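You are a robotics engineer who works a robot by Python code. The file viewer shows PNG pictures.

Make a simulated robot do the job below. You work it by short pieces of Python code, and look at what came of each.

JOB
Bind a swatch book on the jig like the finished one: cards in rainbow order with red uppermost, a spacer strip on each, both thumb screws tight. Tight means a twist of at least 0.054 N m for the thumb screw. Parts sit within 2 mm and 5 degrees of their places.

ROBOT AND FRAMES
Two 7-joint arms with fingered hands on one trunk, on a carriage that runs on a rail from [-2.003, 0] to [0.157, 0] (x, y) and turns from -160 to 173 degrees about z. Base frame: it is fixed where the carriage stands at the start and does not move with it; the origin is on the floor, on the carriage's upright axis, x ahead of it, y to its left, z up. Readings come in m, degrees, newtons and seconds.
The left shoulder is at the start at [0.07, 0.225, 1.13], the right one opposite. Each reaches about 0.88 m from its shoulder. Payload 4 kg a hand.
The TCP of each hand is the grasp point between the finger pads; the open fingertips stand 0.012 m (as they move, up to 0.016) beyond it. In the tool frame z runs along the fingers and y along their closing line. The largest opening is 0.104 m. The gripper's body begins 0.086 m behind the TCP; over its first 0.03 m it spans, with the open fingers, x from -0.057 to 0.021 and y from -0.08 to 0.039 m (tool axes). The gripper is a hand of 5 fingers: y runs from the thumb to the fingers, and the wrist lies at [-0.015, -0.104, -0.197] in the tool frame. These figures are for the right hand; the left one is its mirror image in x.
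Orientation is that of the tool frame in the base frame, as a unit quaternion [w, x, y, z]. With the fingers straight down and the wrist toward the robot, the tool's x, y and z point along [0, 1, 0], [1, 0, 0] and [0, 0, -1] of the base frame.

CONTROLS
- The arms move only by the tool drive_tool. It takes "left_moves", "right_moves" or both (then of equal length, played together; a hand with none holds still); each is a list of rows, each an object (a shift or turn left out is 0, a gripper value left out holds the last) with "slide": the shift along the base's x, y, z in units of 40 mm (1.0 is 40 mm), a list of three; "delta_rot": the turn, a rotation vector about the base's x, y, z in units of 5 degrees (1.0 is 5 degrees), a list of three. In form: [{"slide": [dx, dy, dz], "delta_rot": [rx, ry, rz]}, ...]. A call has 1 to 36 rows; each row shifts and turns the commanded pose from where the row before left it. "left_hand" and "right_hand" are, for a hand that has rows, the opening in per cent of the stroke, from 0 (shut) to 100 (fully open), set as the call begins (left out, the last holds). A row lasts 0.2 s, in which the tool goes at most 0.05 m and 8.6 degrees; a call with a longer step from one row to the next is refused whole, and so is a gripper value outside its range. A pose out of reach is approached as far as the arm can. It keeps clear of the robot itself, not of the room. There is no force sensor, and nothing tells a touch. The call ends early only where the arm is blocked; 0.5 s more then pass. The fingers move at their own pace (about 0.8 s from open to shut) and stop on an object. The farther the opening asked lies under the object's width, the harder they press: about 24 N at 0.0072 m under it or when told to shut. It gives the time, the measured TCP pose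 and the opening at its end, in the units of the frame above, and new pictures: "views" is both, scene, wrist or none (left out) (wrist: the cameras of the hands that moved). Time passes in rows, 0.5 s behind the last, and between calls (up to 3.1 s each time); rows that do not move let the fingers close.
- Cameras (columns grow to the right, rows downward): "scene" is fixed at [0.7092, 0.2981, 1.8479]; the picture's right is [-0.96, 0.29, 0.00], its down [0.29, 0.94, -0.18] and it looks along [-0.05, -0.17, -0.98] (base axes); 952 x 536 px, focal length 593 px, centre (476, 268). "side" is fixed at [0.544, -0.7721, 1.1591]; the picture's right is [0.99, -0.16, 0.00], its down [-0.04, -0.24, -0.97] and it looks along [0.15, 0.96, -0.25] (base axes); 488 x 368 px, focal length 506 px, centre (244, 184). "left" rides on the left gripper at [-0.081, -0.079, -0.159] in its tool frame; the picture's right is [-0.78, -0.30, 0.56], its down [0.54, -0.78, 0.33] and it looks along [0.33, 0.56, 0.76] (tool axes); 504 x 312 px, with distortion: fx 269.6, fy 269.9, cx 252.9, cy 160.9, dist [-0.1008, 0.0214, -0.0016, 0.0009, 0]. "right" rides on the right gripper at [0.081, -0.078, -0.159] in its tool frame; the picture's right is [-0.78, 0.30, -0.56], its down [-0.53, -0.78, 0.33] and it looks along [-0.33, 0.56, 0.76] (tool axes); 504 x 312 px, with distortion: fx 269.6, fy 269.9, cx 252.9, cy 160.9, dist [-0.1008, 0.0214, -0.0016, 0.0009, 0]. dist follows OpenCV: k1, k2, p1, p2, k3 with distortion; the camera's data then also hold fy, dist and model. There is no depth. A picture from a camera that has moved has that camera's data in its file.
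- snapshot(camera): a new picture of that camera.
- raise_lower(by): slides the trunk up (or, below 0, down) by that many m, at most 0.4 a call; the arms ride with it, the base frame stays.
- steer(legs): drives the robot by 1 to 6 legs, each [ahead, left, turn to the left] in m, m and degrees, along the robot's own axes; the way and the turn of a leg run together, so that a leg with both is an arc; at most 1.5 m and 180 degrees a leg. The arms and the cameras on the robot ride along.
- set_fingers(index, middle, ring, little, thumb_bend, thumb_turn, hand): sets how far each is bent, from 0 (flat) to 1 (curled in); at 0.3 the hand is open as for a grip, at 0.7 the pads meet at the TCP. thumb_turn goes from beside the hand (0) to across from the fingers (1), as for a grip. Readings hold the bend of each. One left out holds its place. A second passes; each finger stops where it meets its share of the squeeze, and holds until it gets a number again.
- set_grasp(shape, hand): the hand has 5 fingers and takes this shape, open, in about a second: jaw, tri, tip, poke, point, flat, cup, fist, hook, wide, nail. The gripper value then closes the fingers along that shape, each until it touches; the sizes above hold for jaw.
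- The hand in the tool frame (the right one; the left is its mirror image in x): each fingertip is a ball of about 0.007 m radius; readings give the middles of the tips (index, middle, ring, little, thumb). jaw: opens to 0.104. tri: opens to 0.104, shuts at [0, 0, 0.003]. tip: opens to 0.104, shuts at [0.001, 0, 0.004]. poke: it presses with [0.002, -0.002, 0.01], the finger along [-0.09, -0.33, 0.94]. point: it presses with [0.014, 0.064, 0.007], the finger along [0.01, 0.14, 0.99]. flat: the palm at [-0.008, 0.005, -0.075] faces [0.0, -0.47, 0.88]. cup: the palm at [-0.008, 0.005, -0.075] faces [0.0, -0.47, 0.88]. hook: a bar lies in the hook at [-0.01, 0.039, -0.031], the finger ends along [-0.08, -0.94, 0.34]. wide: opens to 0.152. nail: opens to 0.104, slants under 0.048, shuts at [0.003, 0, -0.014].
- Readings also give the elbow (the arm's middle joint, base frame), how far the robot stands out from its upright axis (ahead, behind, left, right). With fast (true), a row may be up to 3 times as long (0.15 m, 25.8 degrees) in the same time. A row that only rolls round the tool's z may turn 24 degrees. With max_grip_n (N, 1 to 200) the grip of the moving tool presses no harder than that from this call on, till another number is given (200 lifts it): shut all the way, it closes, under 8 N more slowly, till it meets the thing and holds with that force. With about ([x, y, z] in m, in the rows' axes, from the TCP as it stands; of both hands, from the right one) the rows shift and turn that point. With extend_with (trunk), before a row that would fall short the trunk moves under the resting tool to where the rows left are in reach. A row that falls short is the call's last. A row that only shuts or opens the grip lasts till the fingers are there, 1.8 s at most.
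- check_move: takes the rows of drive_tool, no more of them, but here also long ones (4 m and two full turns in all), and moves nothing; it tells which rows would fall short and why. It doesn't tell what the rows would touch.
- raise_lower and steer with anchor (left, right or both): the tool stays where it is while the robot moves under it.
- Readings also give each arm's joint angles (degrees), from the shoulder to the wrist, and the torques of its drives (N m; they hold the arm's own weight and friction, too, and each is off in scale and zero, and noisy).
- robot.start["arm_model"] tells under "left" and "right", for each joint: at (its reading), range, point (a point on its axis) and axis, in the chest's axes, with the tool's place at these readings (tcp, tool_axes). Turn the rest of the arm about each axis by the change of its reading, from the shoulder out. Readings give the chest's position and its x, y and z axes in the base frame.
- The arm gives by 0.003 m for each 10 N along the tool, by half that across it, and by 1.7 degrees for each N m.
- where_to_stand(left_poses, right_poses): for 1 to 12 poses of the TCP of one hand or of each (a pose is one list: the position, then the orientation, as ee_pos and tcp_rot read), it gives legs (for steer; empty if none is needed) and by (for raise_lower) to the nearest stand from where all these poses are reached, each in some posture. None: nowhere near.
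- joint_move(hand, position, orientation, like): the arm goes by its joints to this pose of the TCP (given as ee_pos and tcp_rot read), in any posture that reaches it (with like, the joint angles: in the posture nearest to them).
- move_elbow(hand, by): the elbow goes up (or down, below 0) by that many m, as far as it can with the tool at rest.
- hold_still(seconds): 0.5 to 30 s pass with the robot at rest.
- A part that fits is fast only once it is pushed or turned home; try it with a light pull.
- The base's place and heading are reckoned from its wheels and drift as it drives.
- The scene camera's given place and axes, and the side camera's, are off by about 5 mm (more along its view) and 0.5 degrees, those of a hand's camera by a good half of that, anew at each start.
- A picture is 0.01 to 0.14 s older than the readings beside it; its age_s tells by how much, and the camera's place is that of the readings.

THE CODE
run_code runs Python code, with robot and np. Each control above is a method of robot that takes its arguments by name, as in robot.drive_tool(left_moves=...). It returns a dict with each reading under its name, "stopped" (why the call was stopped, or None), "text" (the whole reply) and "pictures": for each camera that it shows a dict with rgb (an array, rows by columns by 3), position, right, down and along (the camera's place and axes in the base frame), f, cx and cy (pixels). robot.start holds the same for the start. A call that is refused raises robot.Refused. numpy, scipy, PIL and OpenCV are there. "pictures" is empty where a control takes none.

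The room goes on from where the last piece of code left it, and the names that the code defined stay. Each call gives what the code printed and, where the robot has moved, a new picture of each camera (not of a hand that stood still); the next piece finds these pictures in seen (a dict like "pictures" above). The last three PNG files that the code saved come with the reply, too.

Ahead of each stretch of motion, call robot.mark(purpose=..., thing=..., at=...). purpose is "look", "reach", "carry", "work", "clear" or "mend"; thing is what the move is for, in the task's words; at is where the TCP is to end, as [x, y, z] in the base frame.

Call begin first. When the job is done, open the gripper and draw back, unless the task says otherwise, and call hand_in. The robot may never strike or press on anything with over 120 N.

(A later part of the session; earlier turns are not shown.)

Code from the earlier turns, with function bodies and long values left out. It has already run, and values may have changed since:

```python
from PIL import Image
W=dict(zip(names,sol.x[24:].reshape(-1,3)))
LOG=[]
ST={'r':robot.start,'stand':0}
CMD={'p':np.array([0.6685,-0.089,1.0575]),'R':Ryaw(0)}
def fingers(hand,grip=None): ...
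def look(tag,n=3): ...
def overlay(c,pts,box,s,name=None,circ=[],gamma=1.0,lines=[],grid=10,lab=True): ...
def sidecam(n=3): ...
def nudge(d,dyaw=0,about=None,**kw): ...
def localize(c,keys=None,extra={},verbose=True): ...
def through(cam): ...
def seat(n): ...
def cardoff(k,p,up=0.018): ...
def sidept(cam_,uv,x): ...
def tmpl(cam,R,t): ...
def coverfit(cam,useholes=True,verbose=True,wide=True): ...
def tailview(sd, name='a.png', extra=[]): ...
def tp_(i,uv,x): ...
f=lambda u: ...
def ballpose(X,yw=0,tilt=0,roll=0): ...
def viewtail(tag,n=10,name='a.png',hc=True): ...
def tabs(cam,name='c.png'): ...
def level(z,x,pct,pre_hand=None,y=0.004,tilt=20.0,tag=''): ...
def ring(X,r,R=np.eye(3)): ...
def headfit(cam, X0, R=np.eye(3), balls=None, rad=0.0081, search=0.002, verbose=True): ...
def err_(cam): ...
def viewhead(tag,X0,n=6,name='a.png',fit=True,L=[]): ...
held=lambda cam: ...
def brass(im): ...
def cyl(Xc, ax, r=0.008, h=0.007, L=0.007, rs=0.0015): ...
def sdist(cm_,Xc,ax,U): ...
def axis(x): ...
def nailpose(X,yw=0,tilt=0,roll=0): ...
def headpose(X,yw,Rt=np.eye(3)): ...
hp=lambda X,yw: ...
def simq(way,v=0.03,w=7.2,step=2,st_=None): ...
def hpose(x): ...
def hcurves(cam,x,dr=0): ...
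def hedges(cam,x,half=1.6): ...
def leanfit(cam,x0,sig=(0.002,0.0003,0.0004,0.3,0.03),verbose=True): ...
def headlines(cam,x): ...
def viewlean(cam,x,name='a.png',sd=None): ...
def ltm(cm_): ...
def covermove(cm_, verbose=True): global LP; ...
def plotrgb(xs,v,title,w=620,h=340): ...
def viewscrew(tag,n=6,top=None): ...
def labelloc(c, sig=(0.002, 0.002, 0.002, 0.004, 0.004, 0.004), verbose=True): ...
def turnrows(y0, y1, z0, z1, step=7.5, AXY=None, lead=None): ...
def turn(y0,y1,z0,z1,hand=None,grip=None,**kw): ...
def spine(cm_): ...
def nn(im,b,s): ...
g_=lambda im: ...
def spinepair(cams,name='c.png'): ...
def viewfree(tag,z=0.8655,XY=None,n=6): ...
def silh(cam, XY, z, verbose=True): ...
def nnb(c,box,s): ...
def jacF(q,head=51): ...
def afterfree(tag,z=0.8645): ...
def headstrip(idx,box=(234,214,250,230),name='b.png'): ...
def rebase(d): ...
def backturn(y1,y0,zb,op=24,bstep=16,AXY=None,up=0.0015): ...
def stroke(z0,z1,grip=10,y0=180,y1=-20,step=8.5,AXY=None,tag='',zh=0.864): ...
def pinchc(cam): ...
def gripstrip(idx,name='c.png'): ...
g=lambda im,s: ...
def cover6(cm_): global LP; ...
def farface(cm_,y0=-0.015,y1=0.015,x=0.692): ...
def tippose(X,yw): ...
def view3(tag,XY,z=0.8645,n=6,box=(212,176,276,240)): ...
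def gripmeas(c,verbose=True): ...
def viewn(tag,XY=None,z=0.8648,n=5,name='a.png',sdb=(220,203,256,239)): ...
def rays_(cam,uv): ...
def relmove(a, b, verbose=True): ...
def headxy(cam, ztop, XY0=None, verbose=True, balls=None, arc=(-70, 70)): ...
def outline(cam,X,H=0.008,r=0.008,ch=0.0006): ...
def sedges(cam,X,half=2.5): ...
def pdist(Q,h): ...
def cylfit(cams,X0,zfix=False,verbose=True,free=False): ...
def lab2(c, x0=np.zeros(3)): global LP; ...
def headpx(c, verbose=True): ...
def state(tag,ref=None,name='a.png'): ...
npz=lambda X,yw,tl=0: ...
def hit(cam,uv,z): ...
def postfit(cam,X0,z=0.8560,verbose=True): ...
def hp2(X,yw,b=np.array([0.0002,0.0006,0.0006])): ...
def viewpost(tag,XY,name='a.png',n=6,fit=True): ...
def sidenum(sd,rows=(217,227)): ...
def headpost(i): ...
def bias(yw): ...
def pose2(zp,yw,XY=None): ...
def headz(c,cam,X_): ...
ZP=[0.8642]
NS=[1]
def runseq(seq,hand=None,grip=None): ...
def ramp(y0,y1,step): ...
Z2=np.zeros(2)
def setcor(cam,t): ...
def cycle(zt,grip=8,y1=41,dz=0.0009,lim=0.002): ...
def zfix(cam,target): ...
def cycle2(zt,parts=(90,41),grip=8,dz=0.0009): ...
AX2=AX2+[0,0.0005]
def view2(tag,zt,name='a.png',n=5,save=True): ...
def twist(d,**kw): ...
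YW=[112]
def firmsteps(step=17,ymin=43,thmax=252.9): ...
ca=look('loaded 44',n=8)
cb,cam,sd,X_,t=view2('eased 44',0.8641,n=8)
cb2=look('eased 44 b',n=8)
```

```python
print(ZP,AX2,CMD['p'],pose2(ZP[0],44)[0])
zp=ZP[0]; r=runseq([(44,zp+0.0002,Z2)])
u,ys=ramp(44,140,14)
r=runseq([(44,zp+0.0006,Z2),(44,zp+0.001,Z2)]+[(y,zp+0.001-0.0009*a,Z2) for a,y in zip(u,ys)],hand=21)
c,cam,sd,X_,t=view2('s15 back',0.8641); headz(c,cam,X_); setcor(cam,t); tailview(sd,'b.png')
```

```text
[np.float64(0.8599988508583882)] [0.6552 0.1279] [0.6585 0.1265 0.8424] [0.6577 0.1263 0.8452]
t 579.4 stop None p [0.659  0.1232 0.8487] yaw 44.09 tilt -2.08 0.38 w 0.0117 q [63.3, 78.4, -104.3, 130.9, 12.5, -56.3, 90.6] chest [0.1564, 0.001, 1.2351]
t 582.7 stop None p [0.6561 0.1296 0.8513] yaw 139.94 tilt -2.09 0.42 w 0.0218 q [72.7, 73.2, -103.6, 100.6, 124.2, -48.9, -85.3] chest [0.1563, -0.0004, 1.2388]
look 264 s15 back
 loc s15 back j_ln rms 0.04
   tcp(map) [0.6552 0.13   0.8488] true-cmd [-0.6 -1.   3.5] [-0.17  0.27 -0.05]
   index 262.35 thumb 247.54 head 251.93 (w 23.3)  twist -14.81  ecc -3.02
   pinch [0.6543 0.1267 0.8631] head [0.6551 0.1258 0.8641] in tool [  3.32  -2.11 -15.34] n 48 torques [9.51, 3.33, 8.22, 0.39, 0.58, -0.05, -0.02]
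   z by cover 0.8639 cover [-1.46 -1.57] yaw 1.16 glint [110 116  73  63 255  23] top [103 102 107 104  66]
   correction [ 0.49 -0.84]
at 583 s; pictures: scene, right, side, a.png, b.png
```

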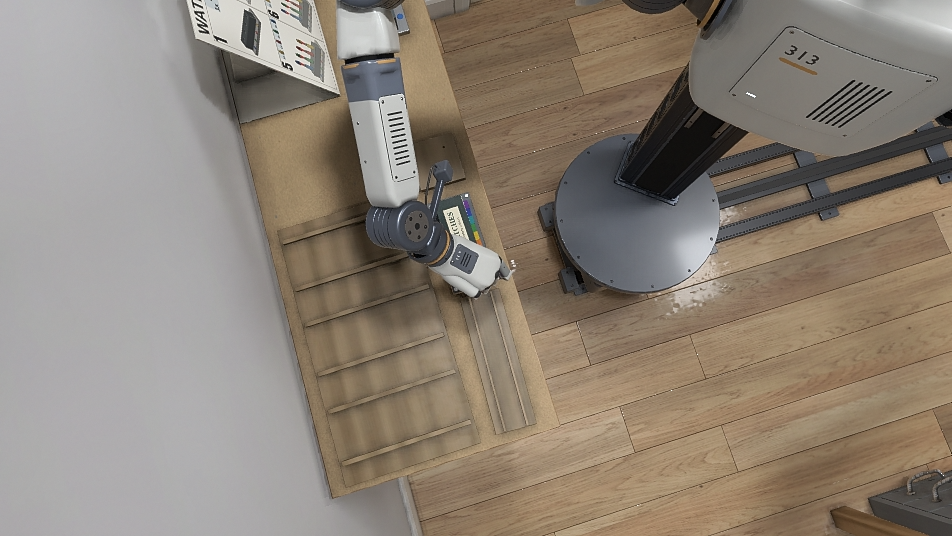

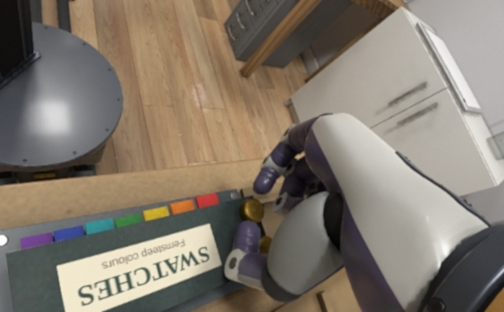

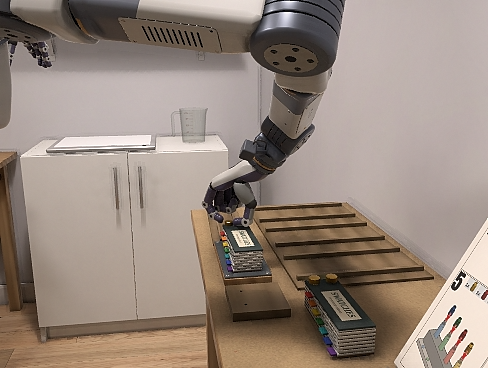

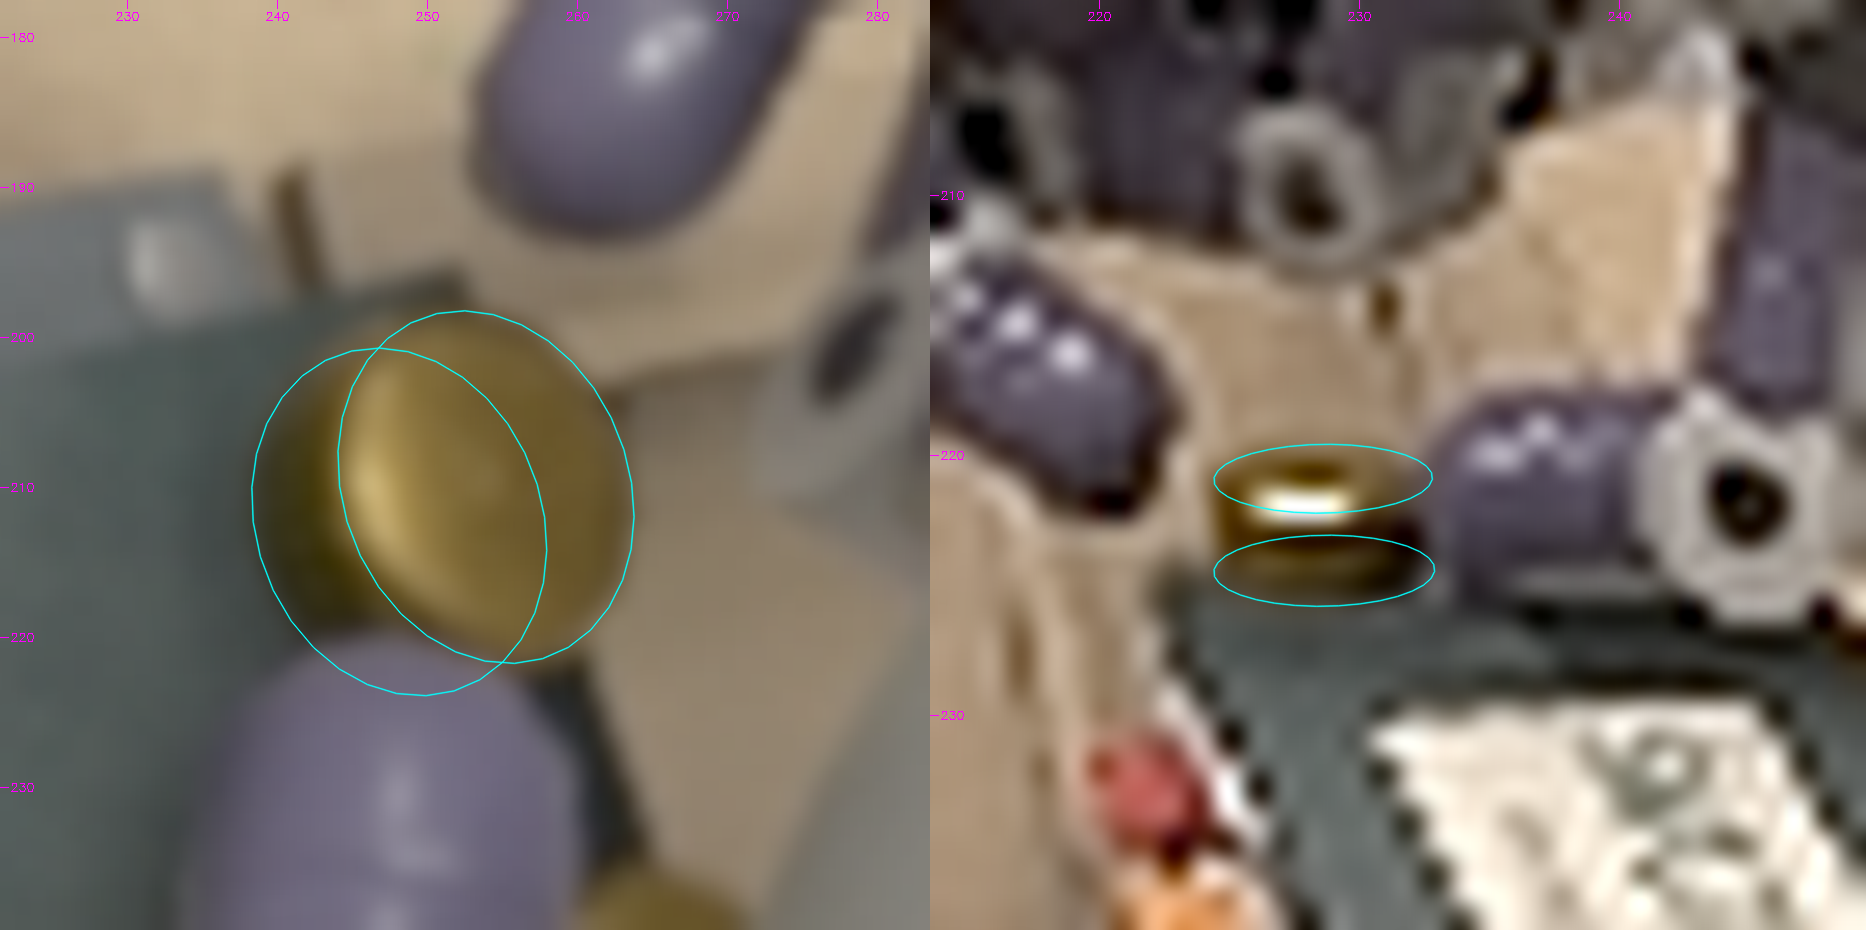

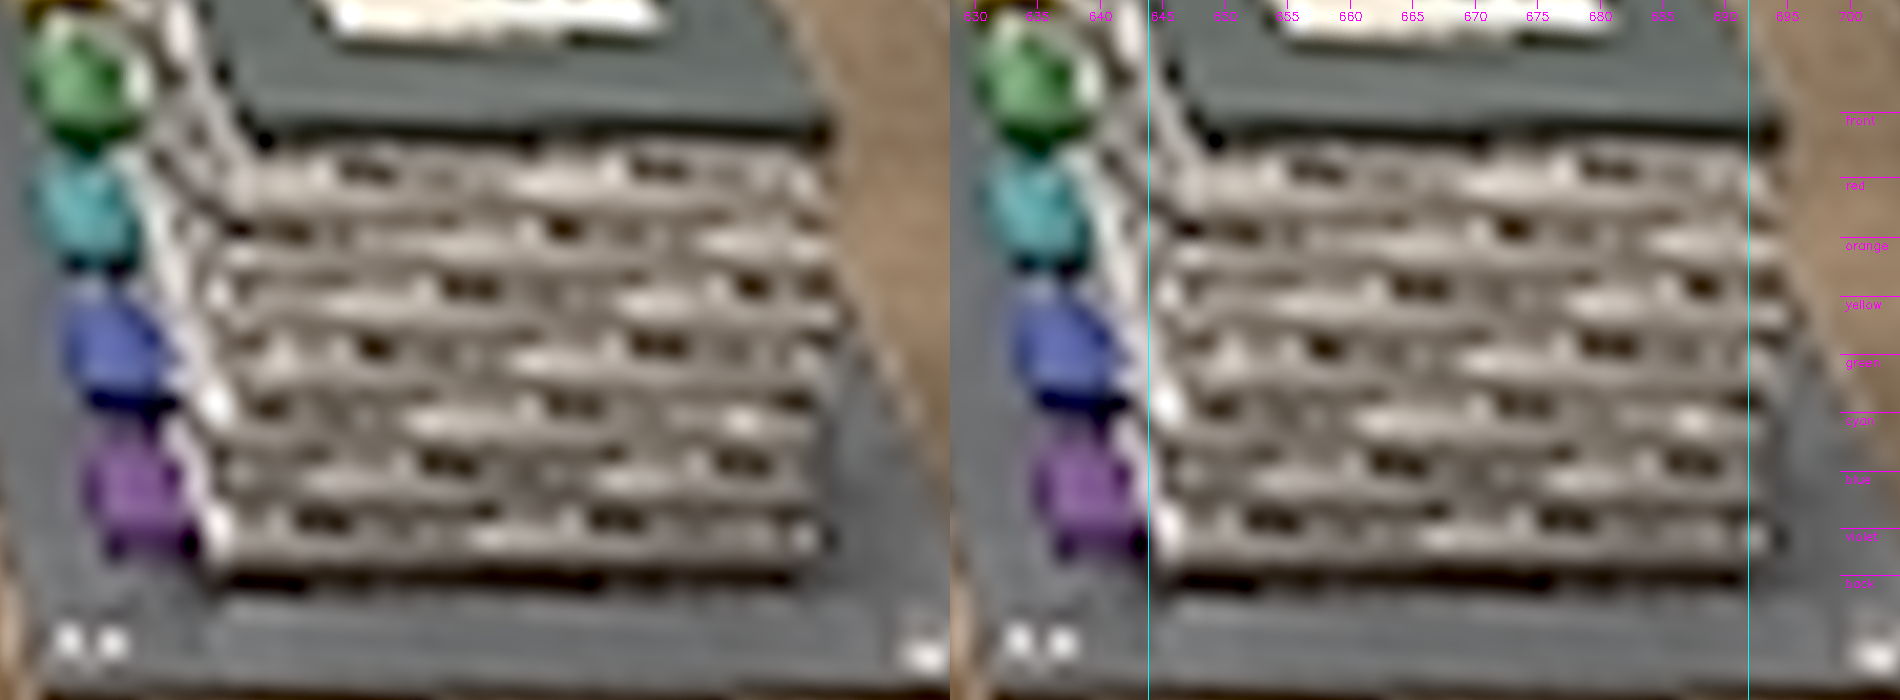

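```python
r=nudge([0.0008,-0.001,-0.0008],hand=0,grip=8,hold=2)
c,cam,sd,X_,t=view2('s16 light',0.8641,'b.png')
if abs(t[0]-0.003)<0.0009:
    r=nudge([0,0,-0.003],nmin=2)
    r=fingers(0,20)
    cF,cam,sd,X_,t=view2('s16 firm',0.8641,'b.png',n=8)
    r=twist(-10,nmin=3); YW[0]=130
    c,cam,sd,X_,t=view2('s16 twist 10',0.8641)
```

```text
t 583.8 stop None p [0.6559 0.1274 0.8481] yaw 139.89 tilt -2.09 0.42 w 0.0129 q [72.4, 73.3, -103.6, 100.4, 124.2, -48.7, -85.6] chest [0.1565, -0.0003, 1.2388]
   rows 3 meas-cmd mm [-0.7213 -2.5737  3.561 ]
look 265 s16 light
 loc s16 light j_ln rms 0.02
   tcp(map) [0.6564 0.1283 0.8472] true-cmd [-0.3 -1.6  2.6] [-0.18  0.23 -0.06]
   index 261.00 thumb 249.84 head 253.76 (w 24.3)  twist -11.16  ecc -1.66
   pinch [0.6555 0.1251 0.8615] head [0.6559 0.1249 0.8641] in tool [  3.06  -1.24 -16.96] n 35 torques [8.55, 2.63, 7.93, 0.6, 0.56, -0.11, 0.1]
t 584.6 stop None p [0.6556 0.1276 0.8476] yaw 139.89 tilt -2.09 0.42 w 0.012 q [72.2, 73.3, -103.5, 100.3, 124.3, -48.6, -85.7] chest [0.1559, -0.0004, 1.2389]
   rows 2 meas-cmd mm [-1.0213 -2.3737  6.061 ]
t 585.3 stop None p [0.6555 0.1277 0.8476] yaw 139.89 tilt -2.09 0.42 w 0.011 q [72.2, 73.3, -103.5, 100.3, 124.4, -48.6, -85.8] chest [0.156, -0.0003, 1.2388]
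   tips [[0.0024, 0.0112, -0.014], [-0.0089, -0.0033, -0.0581], [-0.0247, -0.0045, -0.0648], [-0.0374, -0.0059, -0.0692], [0.0012, -0.014, -0.016]] [0.74, 1.0, 1.0, 1.0, 0.5, 1.0]
look 266 s16 firm
 loc s16 firm j_ln rms 0.05
   tcp(map) [0.6558 0.129  0.846 ] true-cmd [-0.8 -0.9  4.5] [-0.12  0.28 -0.09]
   index 261.26 thumb 250.93 head 254.45 (w 24.2)  twist -10.32  ecc -1.64
   pinch [0.655  0.1258 0.8603] head [0.6552 0.1253 0.8641] in tool [  3.34  -1.24 -18.14] n 35 torques [7.52, 3.86, 7.5, -0.28, 0.01, -0.01, 0.09]
t 586.6 stop None p [0.6568 0.1284 0.8475] yaw 130.23 tilt -2.33 0.37 w 0.0113 q [71.4, 75.8, -103.7, 103.4, 122.4, -41.5, -77.6] chest [0.1556, 0.0001, 1.2391]
   rows 3 meas-cmd mm [-0.4127 -1.4009  5.961 ]
look 267 s16 twist 10
 loc s16 twist 10 j_ln rms 0.05
   tcp(map) [0.6567 0.1295 0.846 ] true-cmd [-0.6 -0.3  4.4] [0.03 0.35 0.16]
   index 261.12 thumb 251.95 head 254.80 (w 24.1)  twist -9.17  ecc -1.74
   pinch [0.6553 0.1265 0.8602] head [0.6561 0.1259 0.8641] in tool [  2.83  -1.69 -18.2 ] n 35 torques [6.51, 3.79, 6.26, -0.65, -0.11, 0.06, -0.03]
at 587 s; pictures: scene, right, side, b.png, a.png
```

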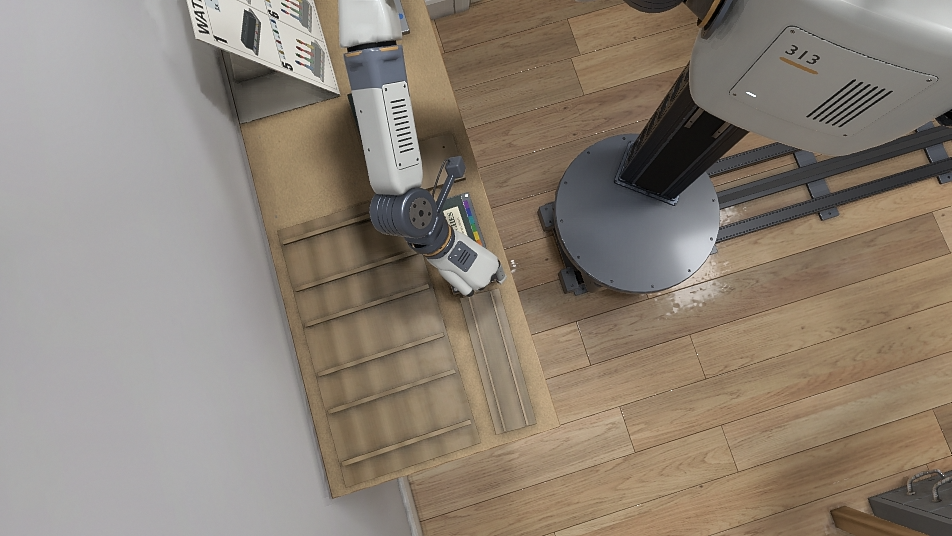

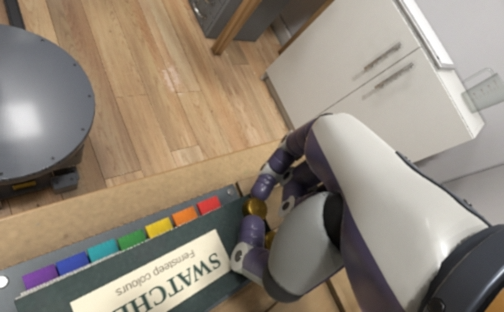

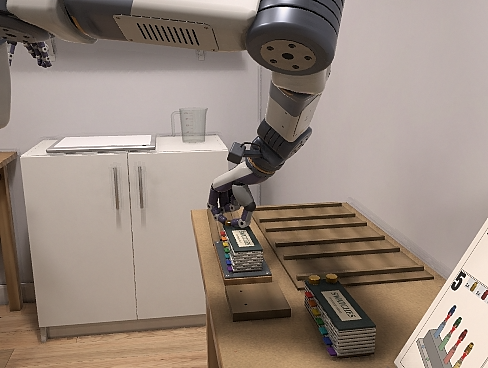

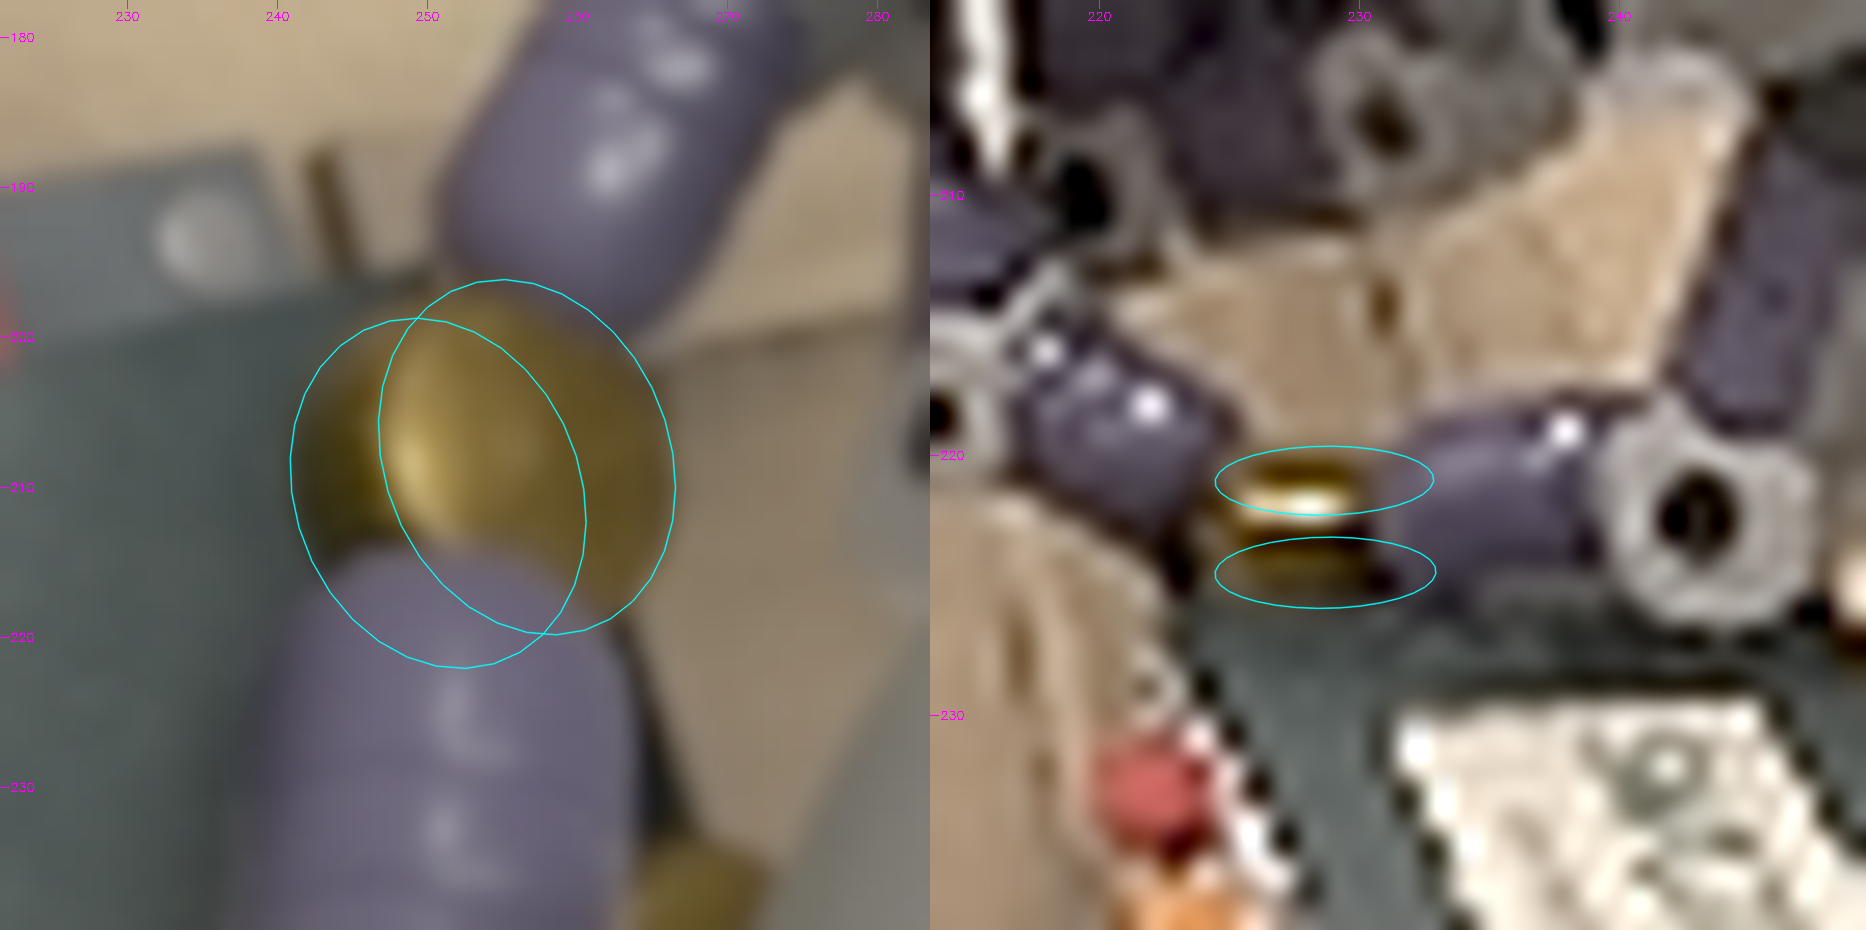

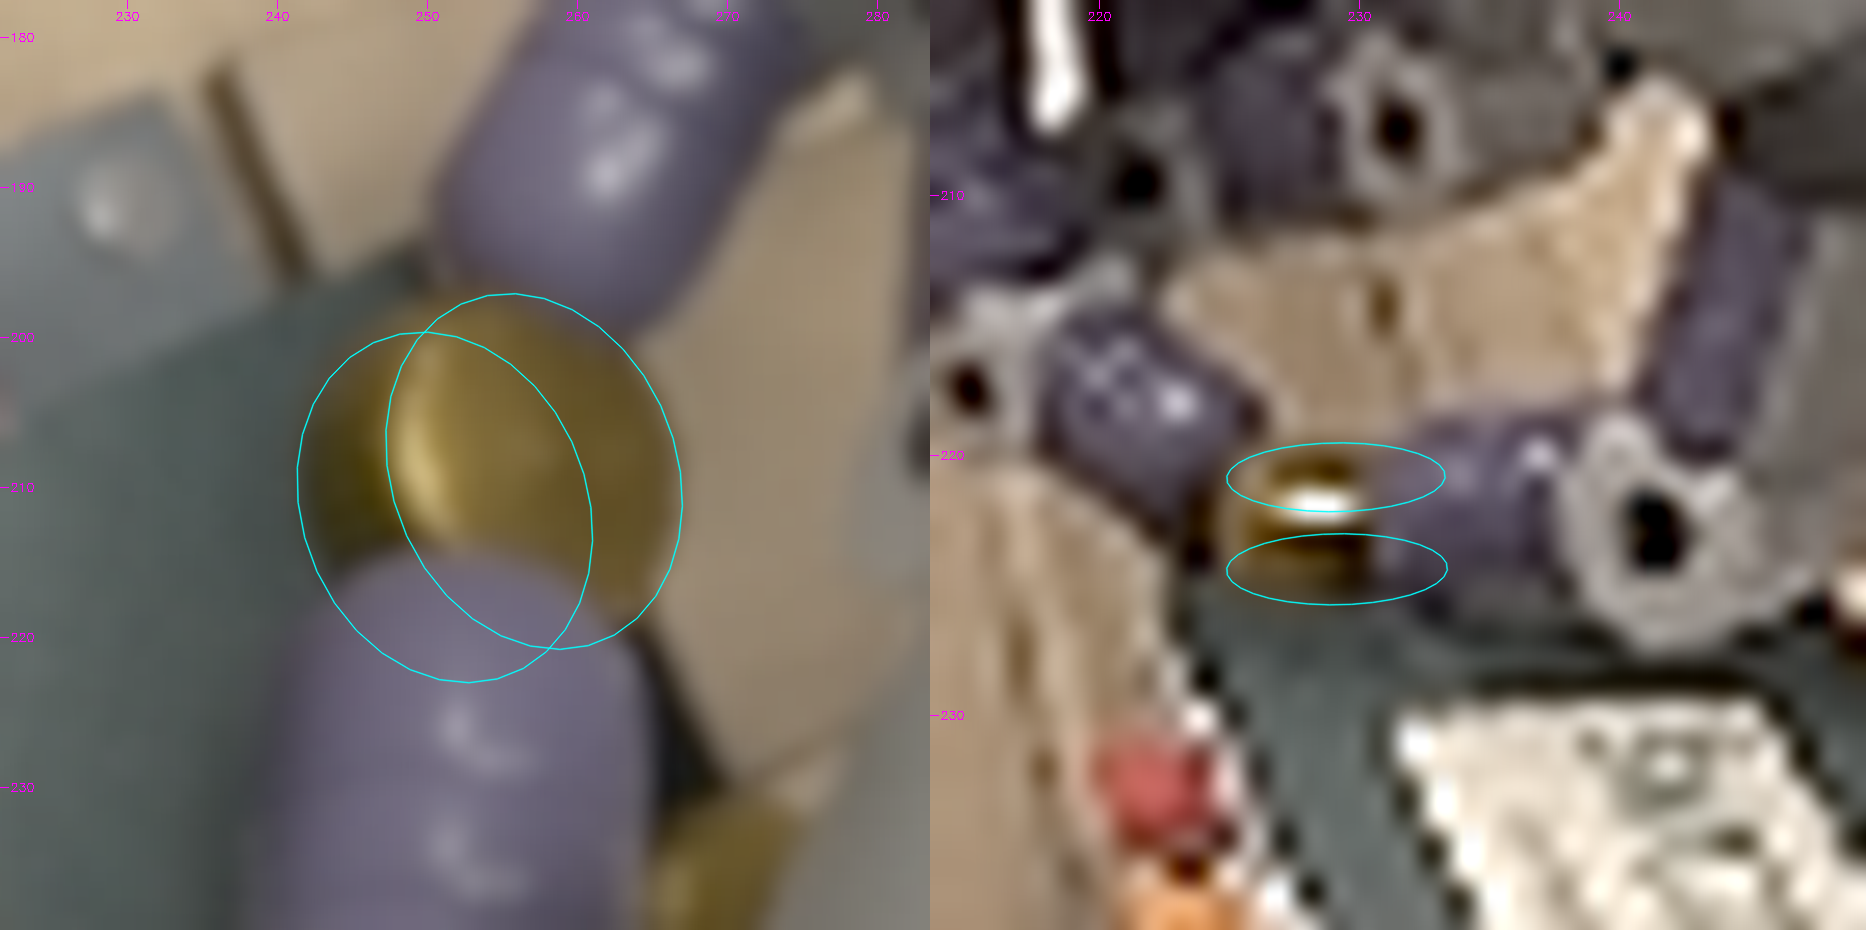

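```python
r=twist(-10,nmin=3); YW[0]=120
c,cam,sd,X_,t=view2('s16 twist 20',0.8641); print(np.round(1000*np.array(r['right_fingertips'])[[0,4]],1))
```

```text
t 587.6 stop None p [0.6576 0.128  0.848 ] yaw 120.01 tilt -2.45 0.29 w 0.0111 q [71.1, 78.3, -104.7, 107.0, 117.8, -33.8, -66.6] chest [0.1559, 0.0, 1.2391]
   rows 3 meas-cmd mm [-0.1652 -1.5281  6.461 ]
look 268 s16 twist 20
 loc s16 twist 20 j_ln rms 0.05
   tcp(map) [0.6578 0.1302 0.8463] true-cmd [0.1 0.6 4.8] [0.19 0.35 0.07]
   index 260.60 thumb 251.77 head 254.13 (w 24.2)  twist -8.83  ecc -2.06
   pinch [0.6559 0.1273 0.8606] head [0.6562 0.1268 0.8641] in tool [  3.17  -1.31 -17.81] n 34 torques [6.55, 4.02, 6.72, 0.77, 0.05, 0.27, 0.14]
[[  2.4  11.2 -14. ]
 [  2.1 -14.4 -15.2]]
at 588 s; pictures: scene, right, side, a.png
```

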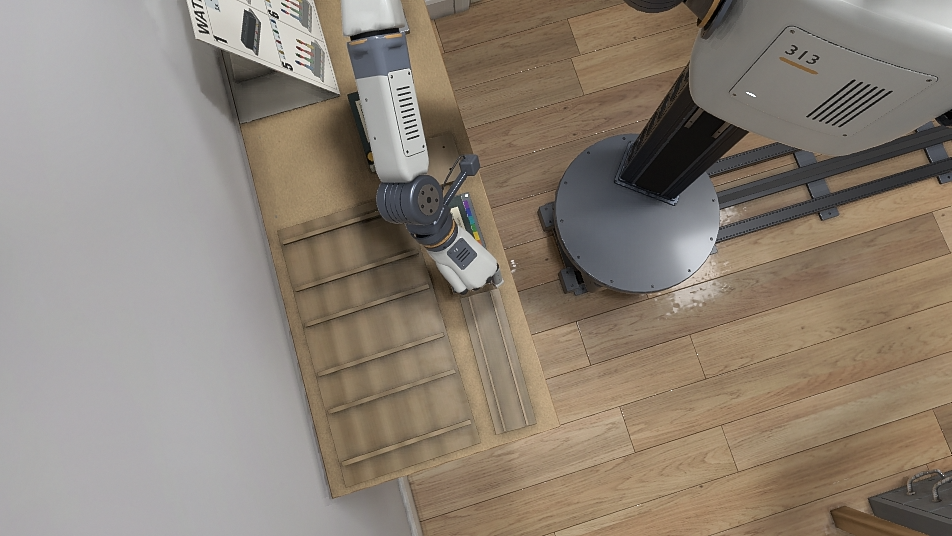

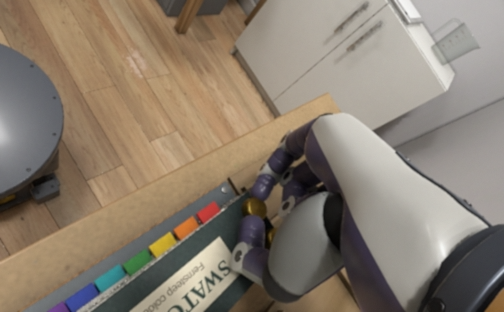

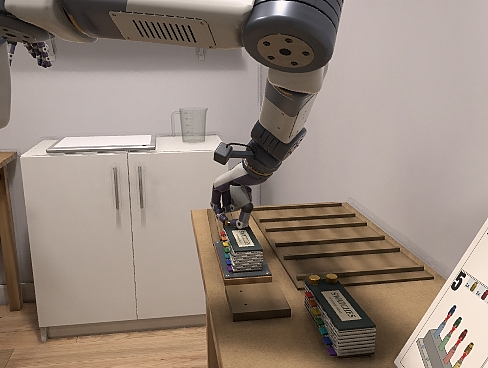

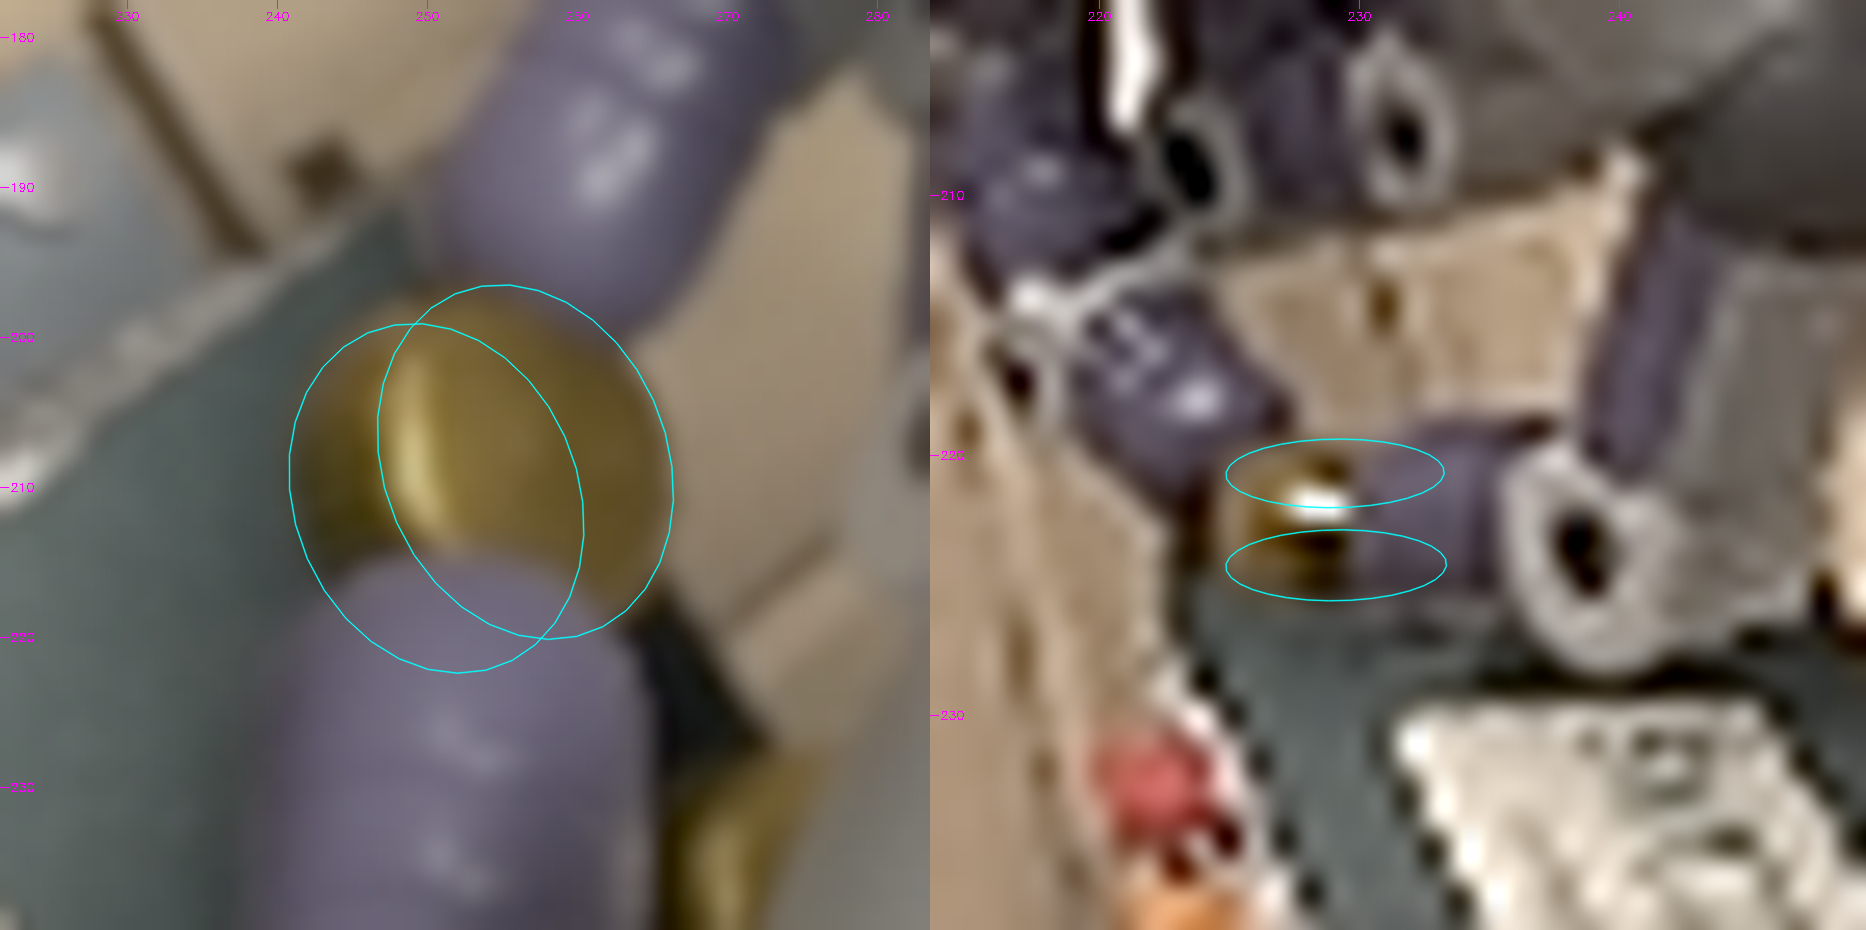

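```python
sdx=sidecam(16)
a=overlay(sdx,{},(300,264,348,296),19,None,gamma=0.7,grid=4); b=overlay(LOG[264]['sd'],{},(216,208,256,235),22,None,gamma=0.7,grid=4)
b2=overlay(LOG[260]['sd'],{},(216,208,256,235),22,None,gamma=0.7,grid=4); a2=overlay(LOG[264]['sd'],{},(300,264,348,296),19,None,gamma=0.7,grid=4)
H=min(a.shape[0],b.shape[0]); Image.fromarray(np.vstack([np.hstack([a[:H],b[:H]]),np.hstack([a2[:H],b2[:H]])])).save('a.png')
print([k for k in W.keys()])
print([(i,c['tag']) for i,c in enumerate(LOG) if i<12])
```

```text
['back_f', 'back_n', 'blue_f', 'blue_n', 'cyan_f', 'cyan_n', 'front_f', 'green_f', 'green_n', 'j_lf', 'j_ln', 'j_rf', 'j_rn', 'mscr_f', 'mscr_n', 'orange_f', 'orange_n', 'pk_f', 'pk_n', 'postA_bot', 'postA_top', 'postB_bot', 'postB_top', 'red_f', 'red_n', 's0_f', 's0_n', 's1_f', 's1_n', 's2_f', 's2_n', 's3_f', 's3_n', 's4_f', 's4_n', 's5_f', 's5_n', 's6_f', 's6_n', 'scr1', 'scr2', 'violet_f', 'violet_n', 'yellow_f', 'yellow_n', 'Pn', 'Pf', 'front_n']
[(0, 'start'), (1, 'after steer'), (2, 'over postA'), (3, 'at postA'), (4, 'postA pinched'), (5, 'postA over pocket'), (6, 'postA at rim'), (7, 'postA down'), (8, 'postA released'), (9, 'over postB'), (10, 'at postB'), (11, 'postB pinched')]
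at 588 s; pictures: a.png
```

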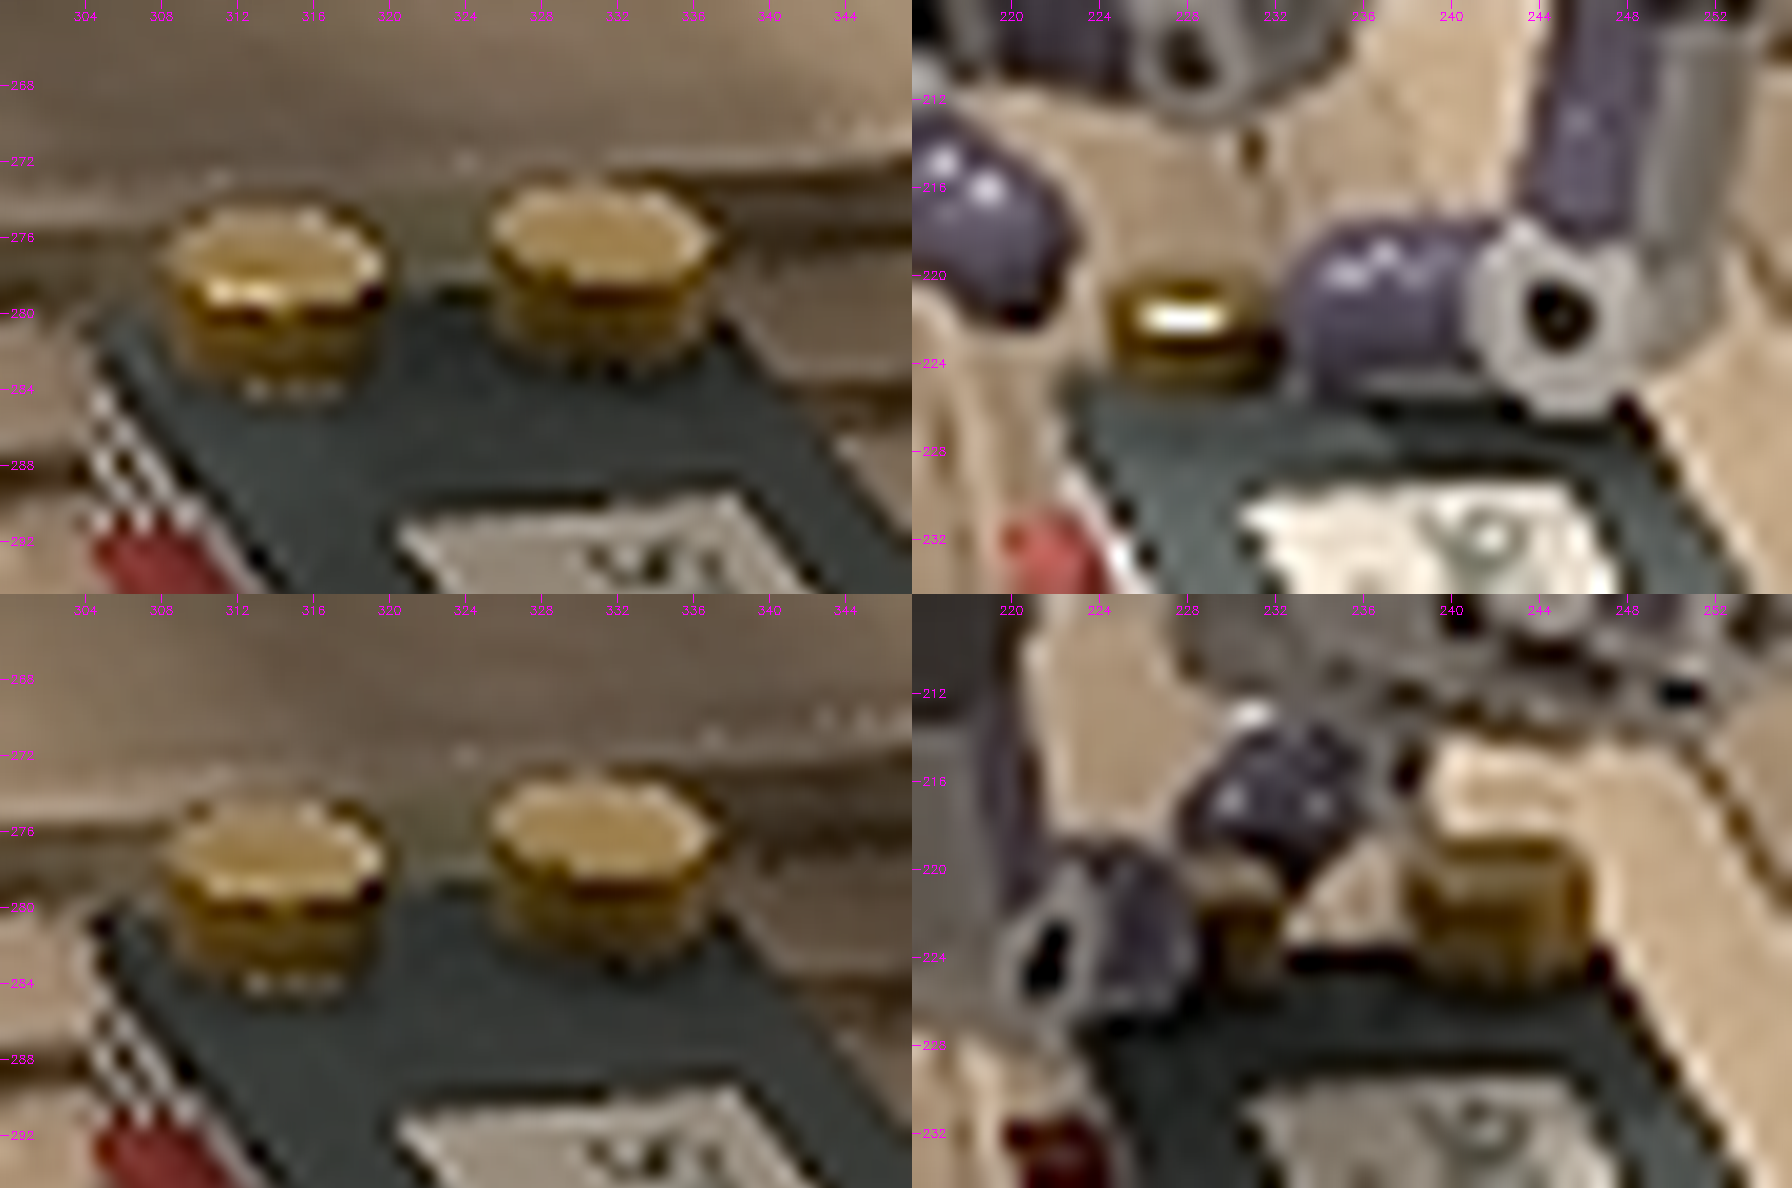

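```python
NS[0]=16; print(firmsteps(step=16,ymin=72,thmax=252.9))
```

```text
t 588.6 stop None p [0.658  0.1275 0.8481] yaw 104.25 tilt -2.22 0.18 w 0.0106 q [72.3, 81.2, -108.0, 113.2, 97.6, -23.0, -36.5] chest [0.1559, -0.0001, 1.2391]
   rows 3 meas-cmd mm [-0.5267 -1.4051  6.561 ]
look 269 s16 firm 104
 loc s16 firm 104 j_ln rms 0.05
   tcp(map) [0.6586 0.1293 0.846 ] true-cmd [0.1 0.4 4.5] [0.13 0.09 0.14]
   index 260.43 thumb 251.37 head 253.82 (w 24.6)  twist -9.05  ecc -2.08
   pinch [0.6559 0.1272 0.8603] head [0.6559 0.1262 0.8641] in tool [  3.41  -1.74 -18.16] n 35 torques [6.34, 3.04, 6.78, 1.09, -0.06, 0.36, 0.2]
t 589.7 stop None p [0.6589 0.1274 0.8483] yaw 87.93 tilt -2.40 0.39 w 0.0105 q [68.8, 83.0, -106.9, 118.8, 57.2, -19.7, 13.8] chest [0.1559, 0.0004, 1.2391]
   rows 3 meas-cmd mm [-0.1871 -0.6964  6.761 ]
look 270 s16 firm 88
 loc s16 firm 88  rms 0.00
   tcp(map) [0.6585 0.1286 0.8463] true-cmd [-0.6  0.5  4.8] [ 0.37  0.23 -0.03]
   index 260.10 thumb 253.77 head 254.38 (w 26.1)  twist -6.33  ecc -2.56
   pinch [0.6554 0.1272 0.8606] head [0.6552 0.1263 0.8641] in tool [  3.35  -1.69 -17.85] n 36 torques [5.41, 5.18, 5.42, 0.48, -0.28, -0.02, 0.07]
STOP at 88
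False
at 590 s; pictures: scene, right, side, a.png
```

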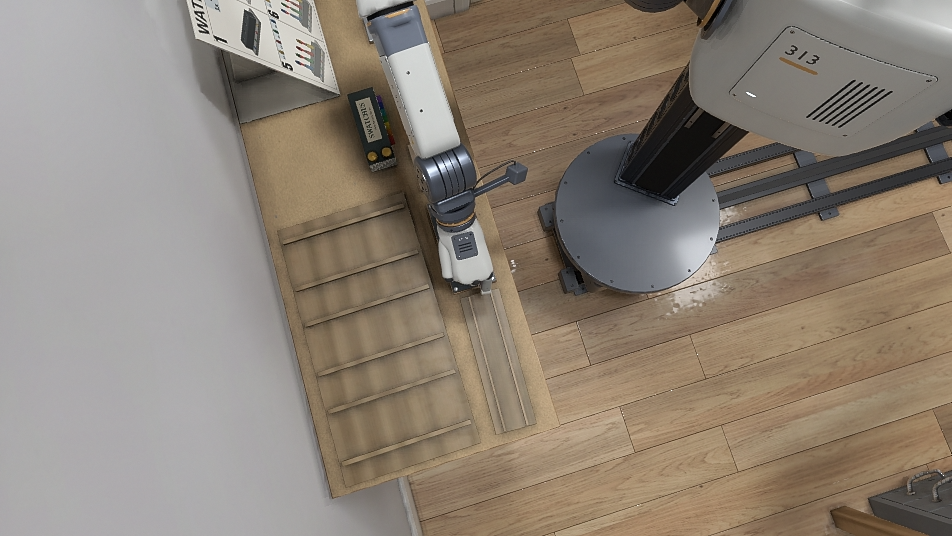

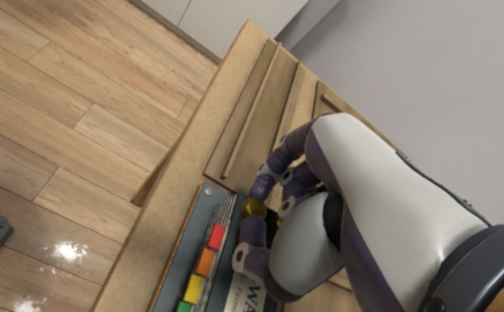

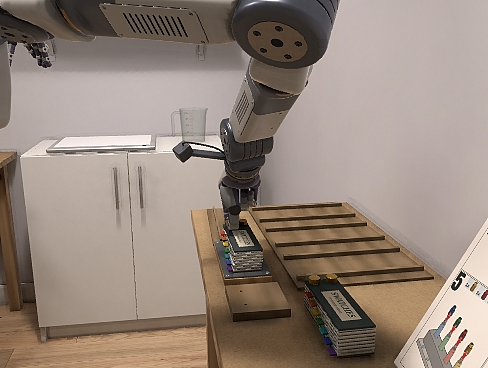

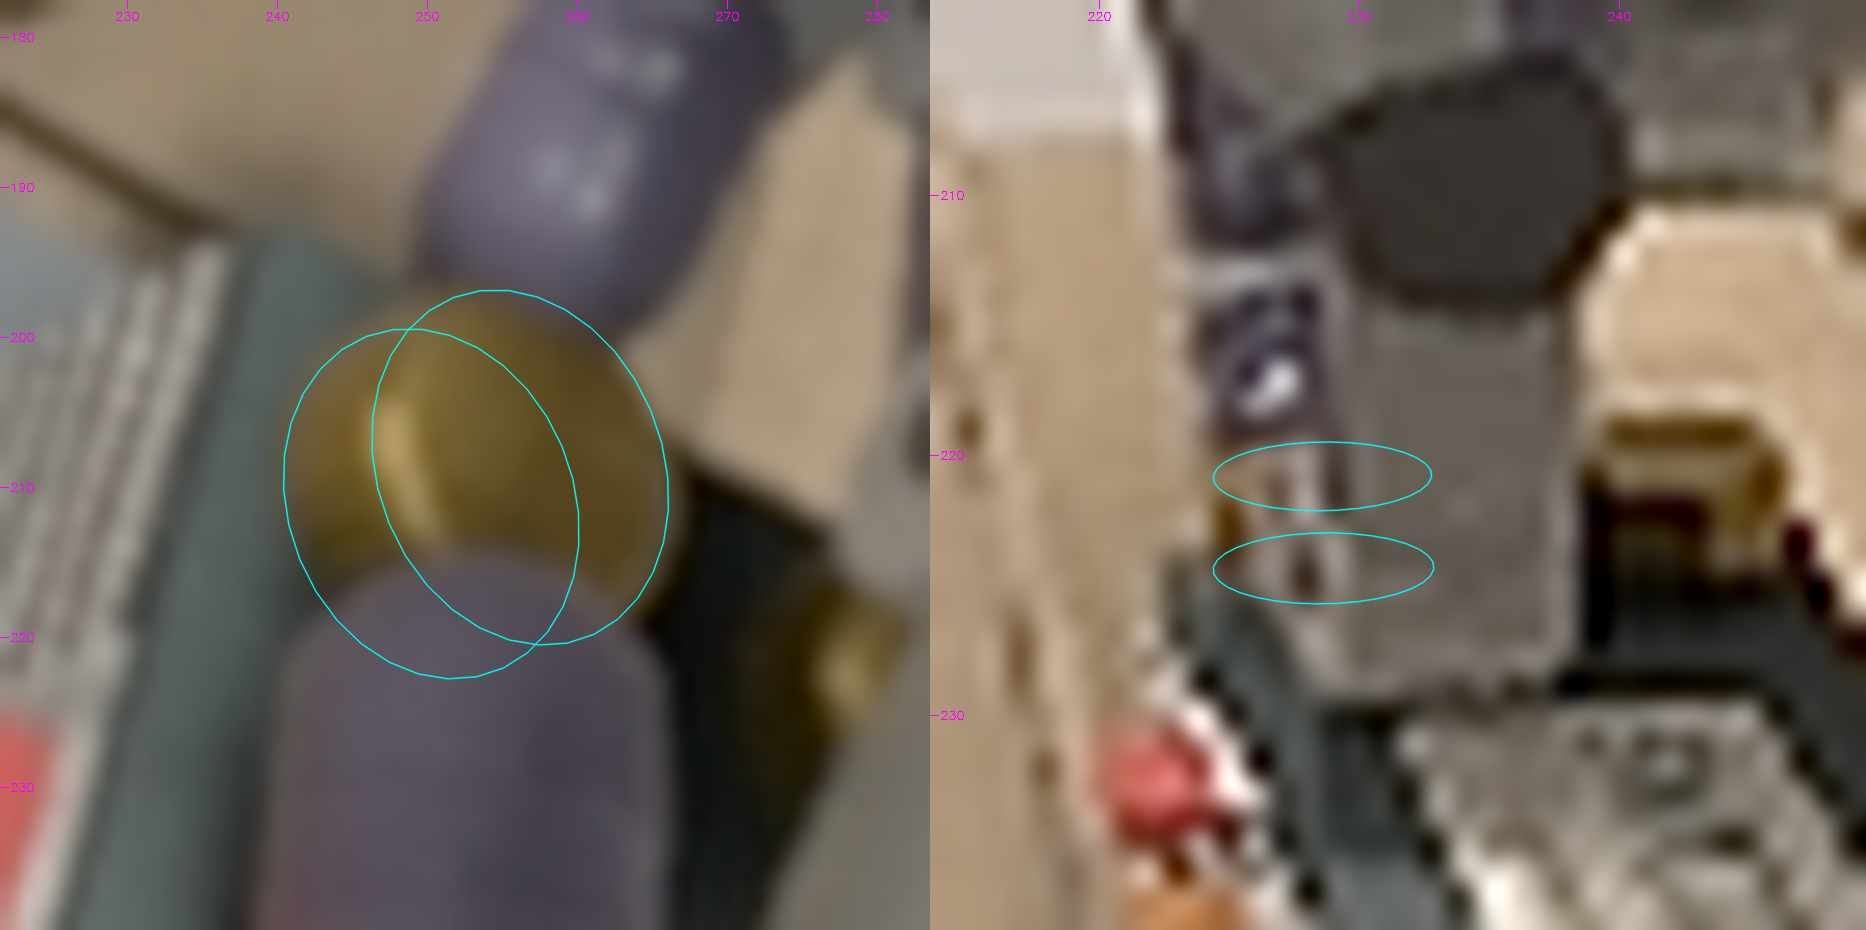

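```python
r=twist(-7,nmin=2); YW[0]=81
c,cam,sd,X_,t=view2('s16 firm 81',0.8638,n=8); print(np.round(1000*np.array(r['right_fingertips'])[[0,4]],1))
```

```text
t 590.6 stop None p [0.6602 0.1254 0.8455] yaw 80.93 tilt -1.91 0.50 w 0.0001 q [65.1, 83.2, -103.7, 120.9, 42.0, -23.2, 33.4] chest [0.1556, -0.0005, 1.239]
   rows 2 meas-cmd mm [ 0.9428 -2.2998  3.961 ]
look 271 s16 firm 81
 loc s16 firm 81 j_ln rms 0.05
   tcp(map) [0.6597 0.1272 0.8449] true-cmd [ 0.5 -0.5  3.3] [ 0.03  0.33 -0.05]
   index 260.43 thumb 258.32 head 242.57 (w 15.9)  twist -2.11  ecc -16.80
   pinch [0.6565 0.1263 0.8592] head [0.656  0.1253 0.8638] in tool [  3.53  -1.8  -18.98] n 23 torques [6.59, 3.31, 7.88, 2.15, -0.03, 0.81, 0.12]
[[  5.5   2.5 -15.8]
 [  4.8  -4.1 -19.7]]
at 592 s; pictures: scene, right, side, a.png
```

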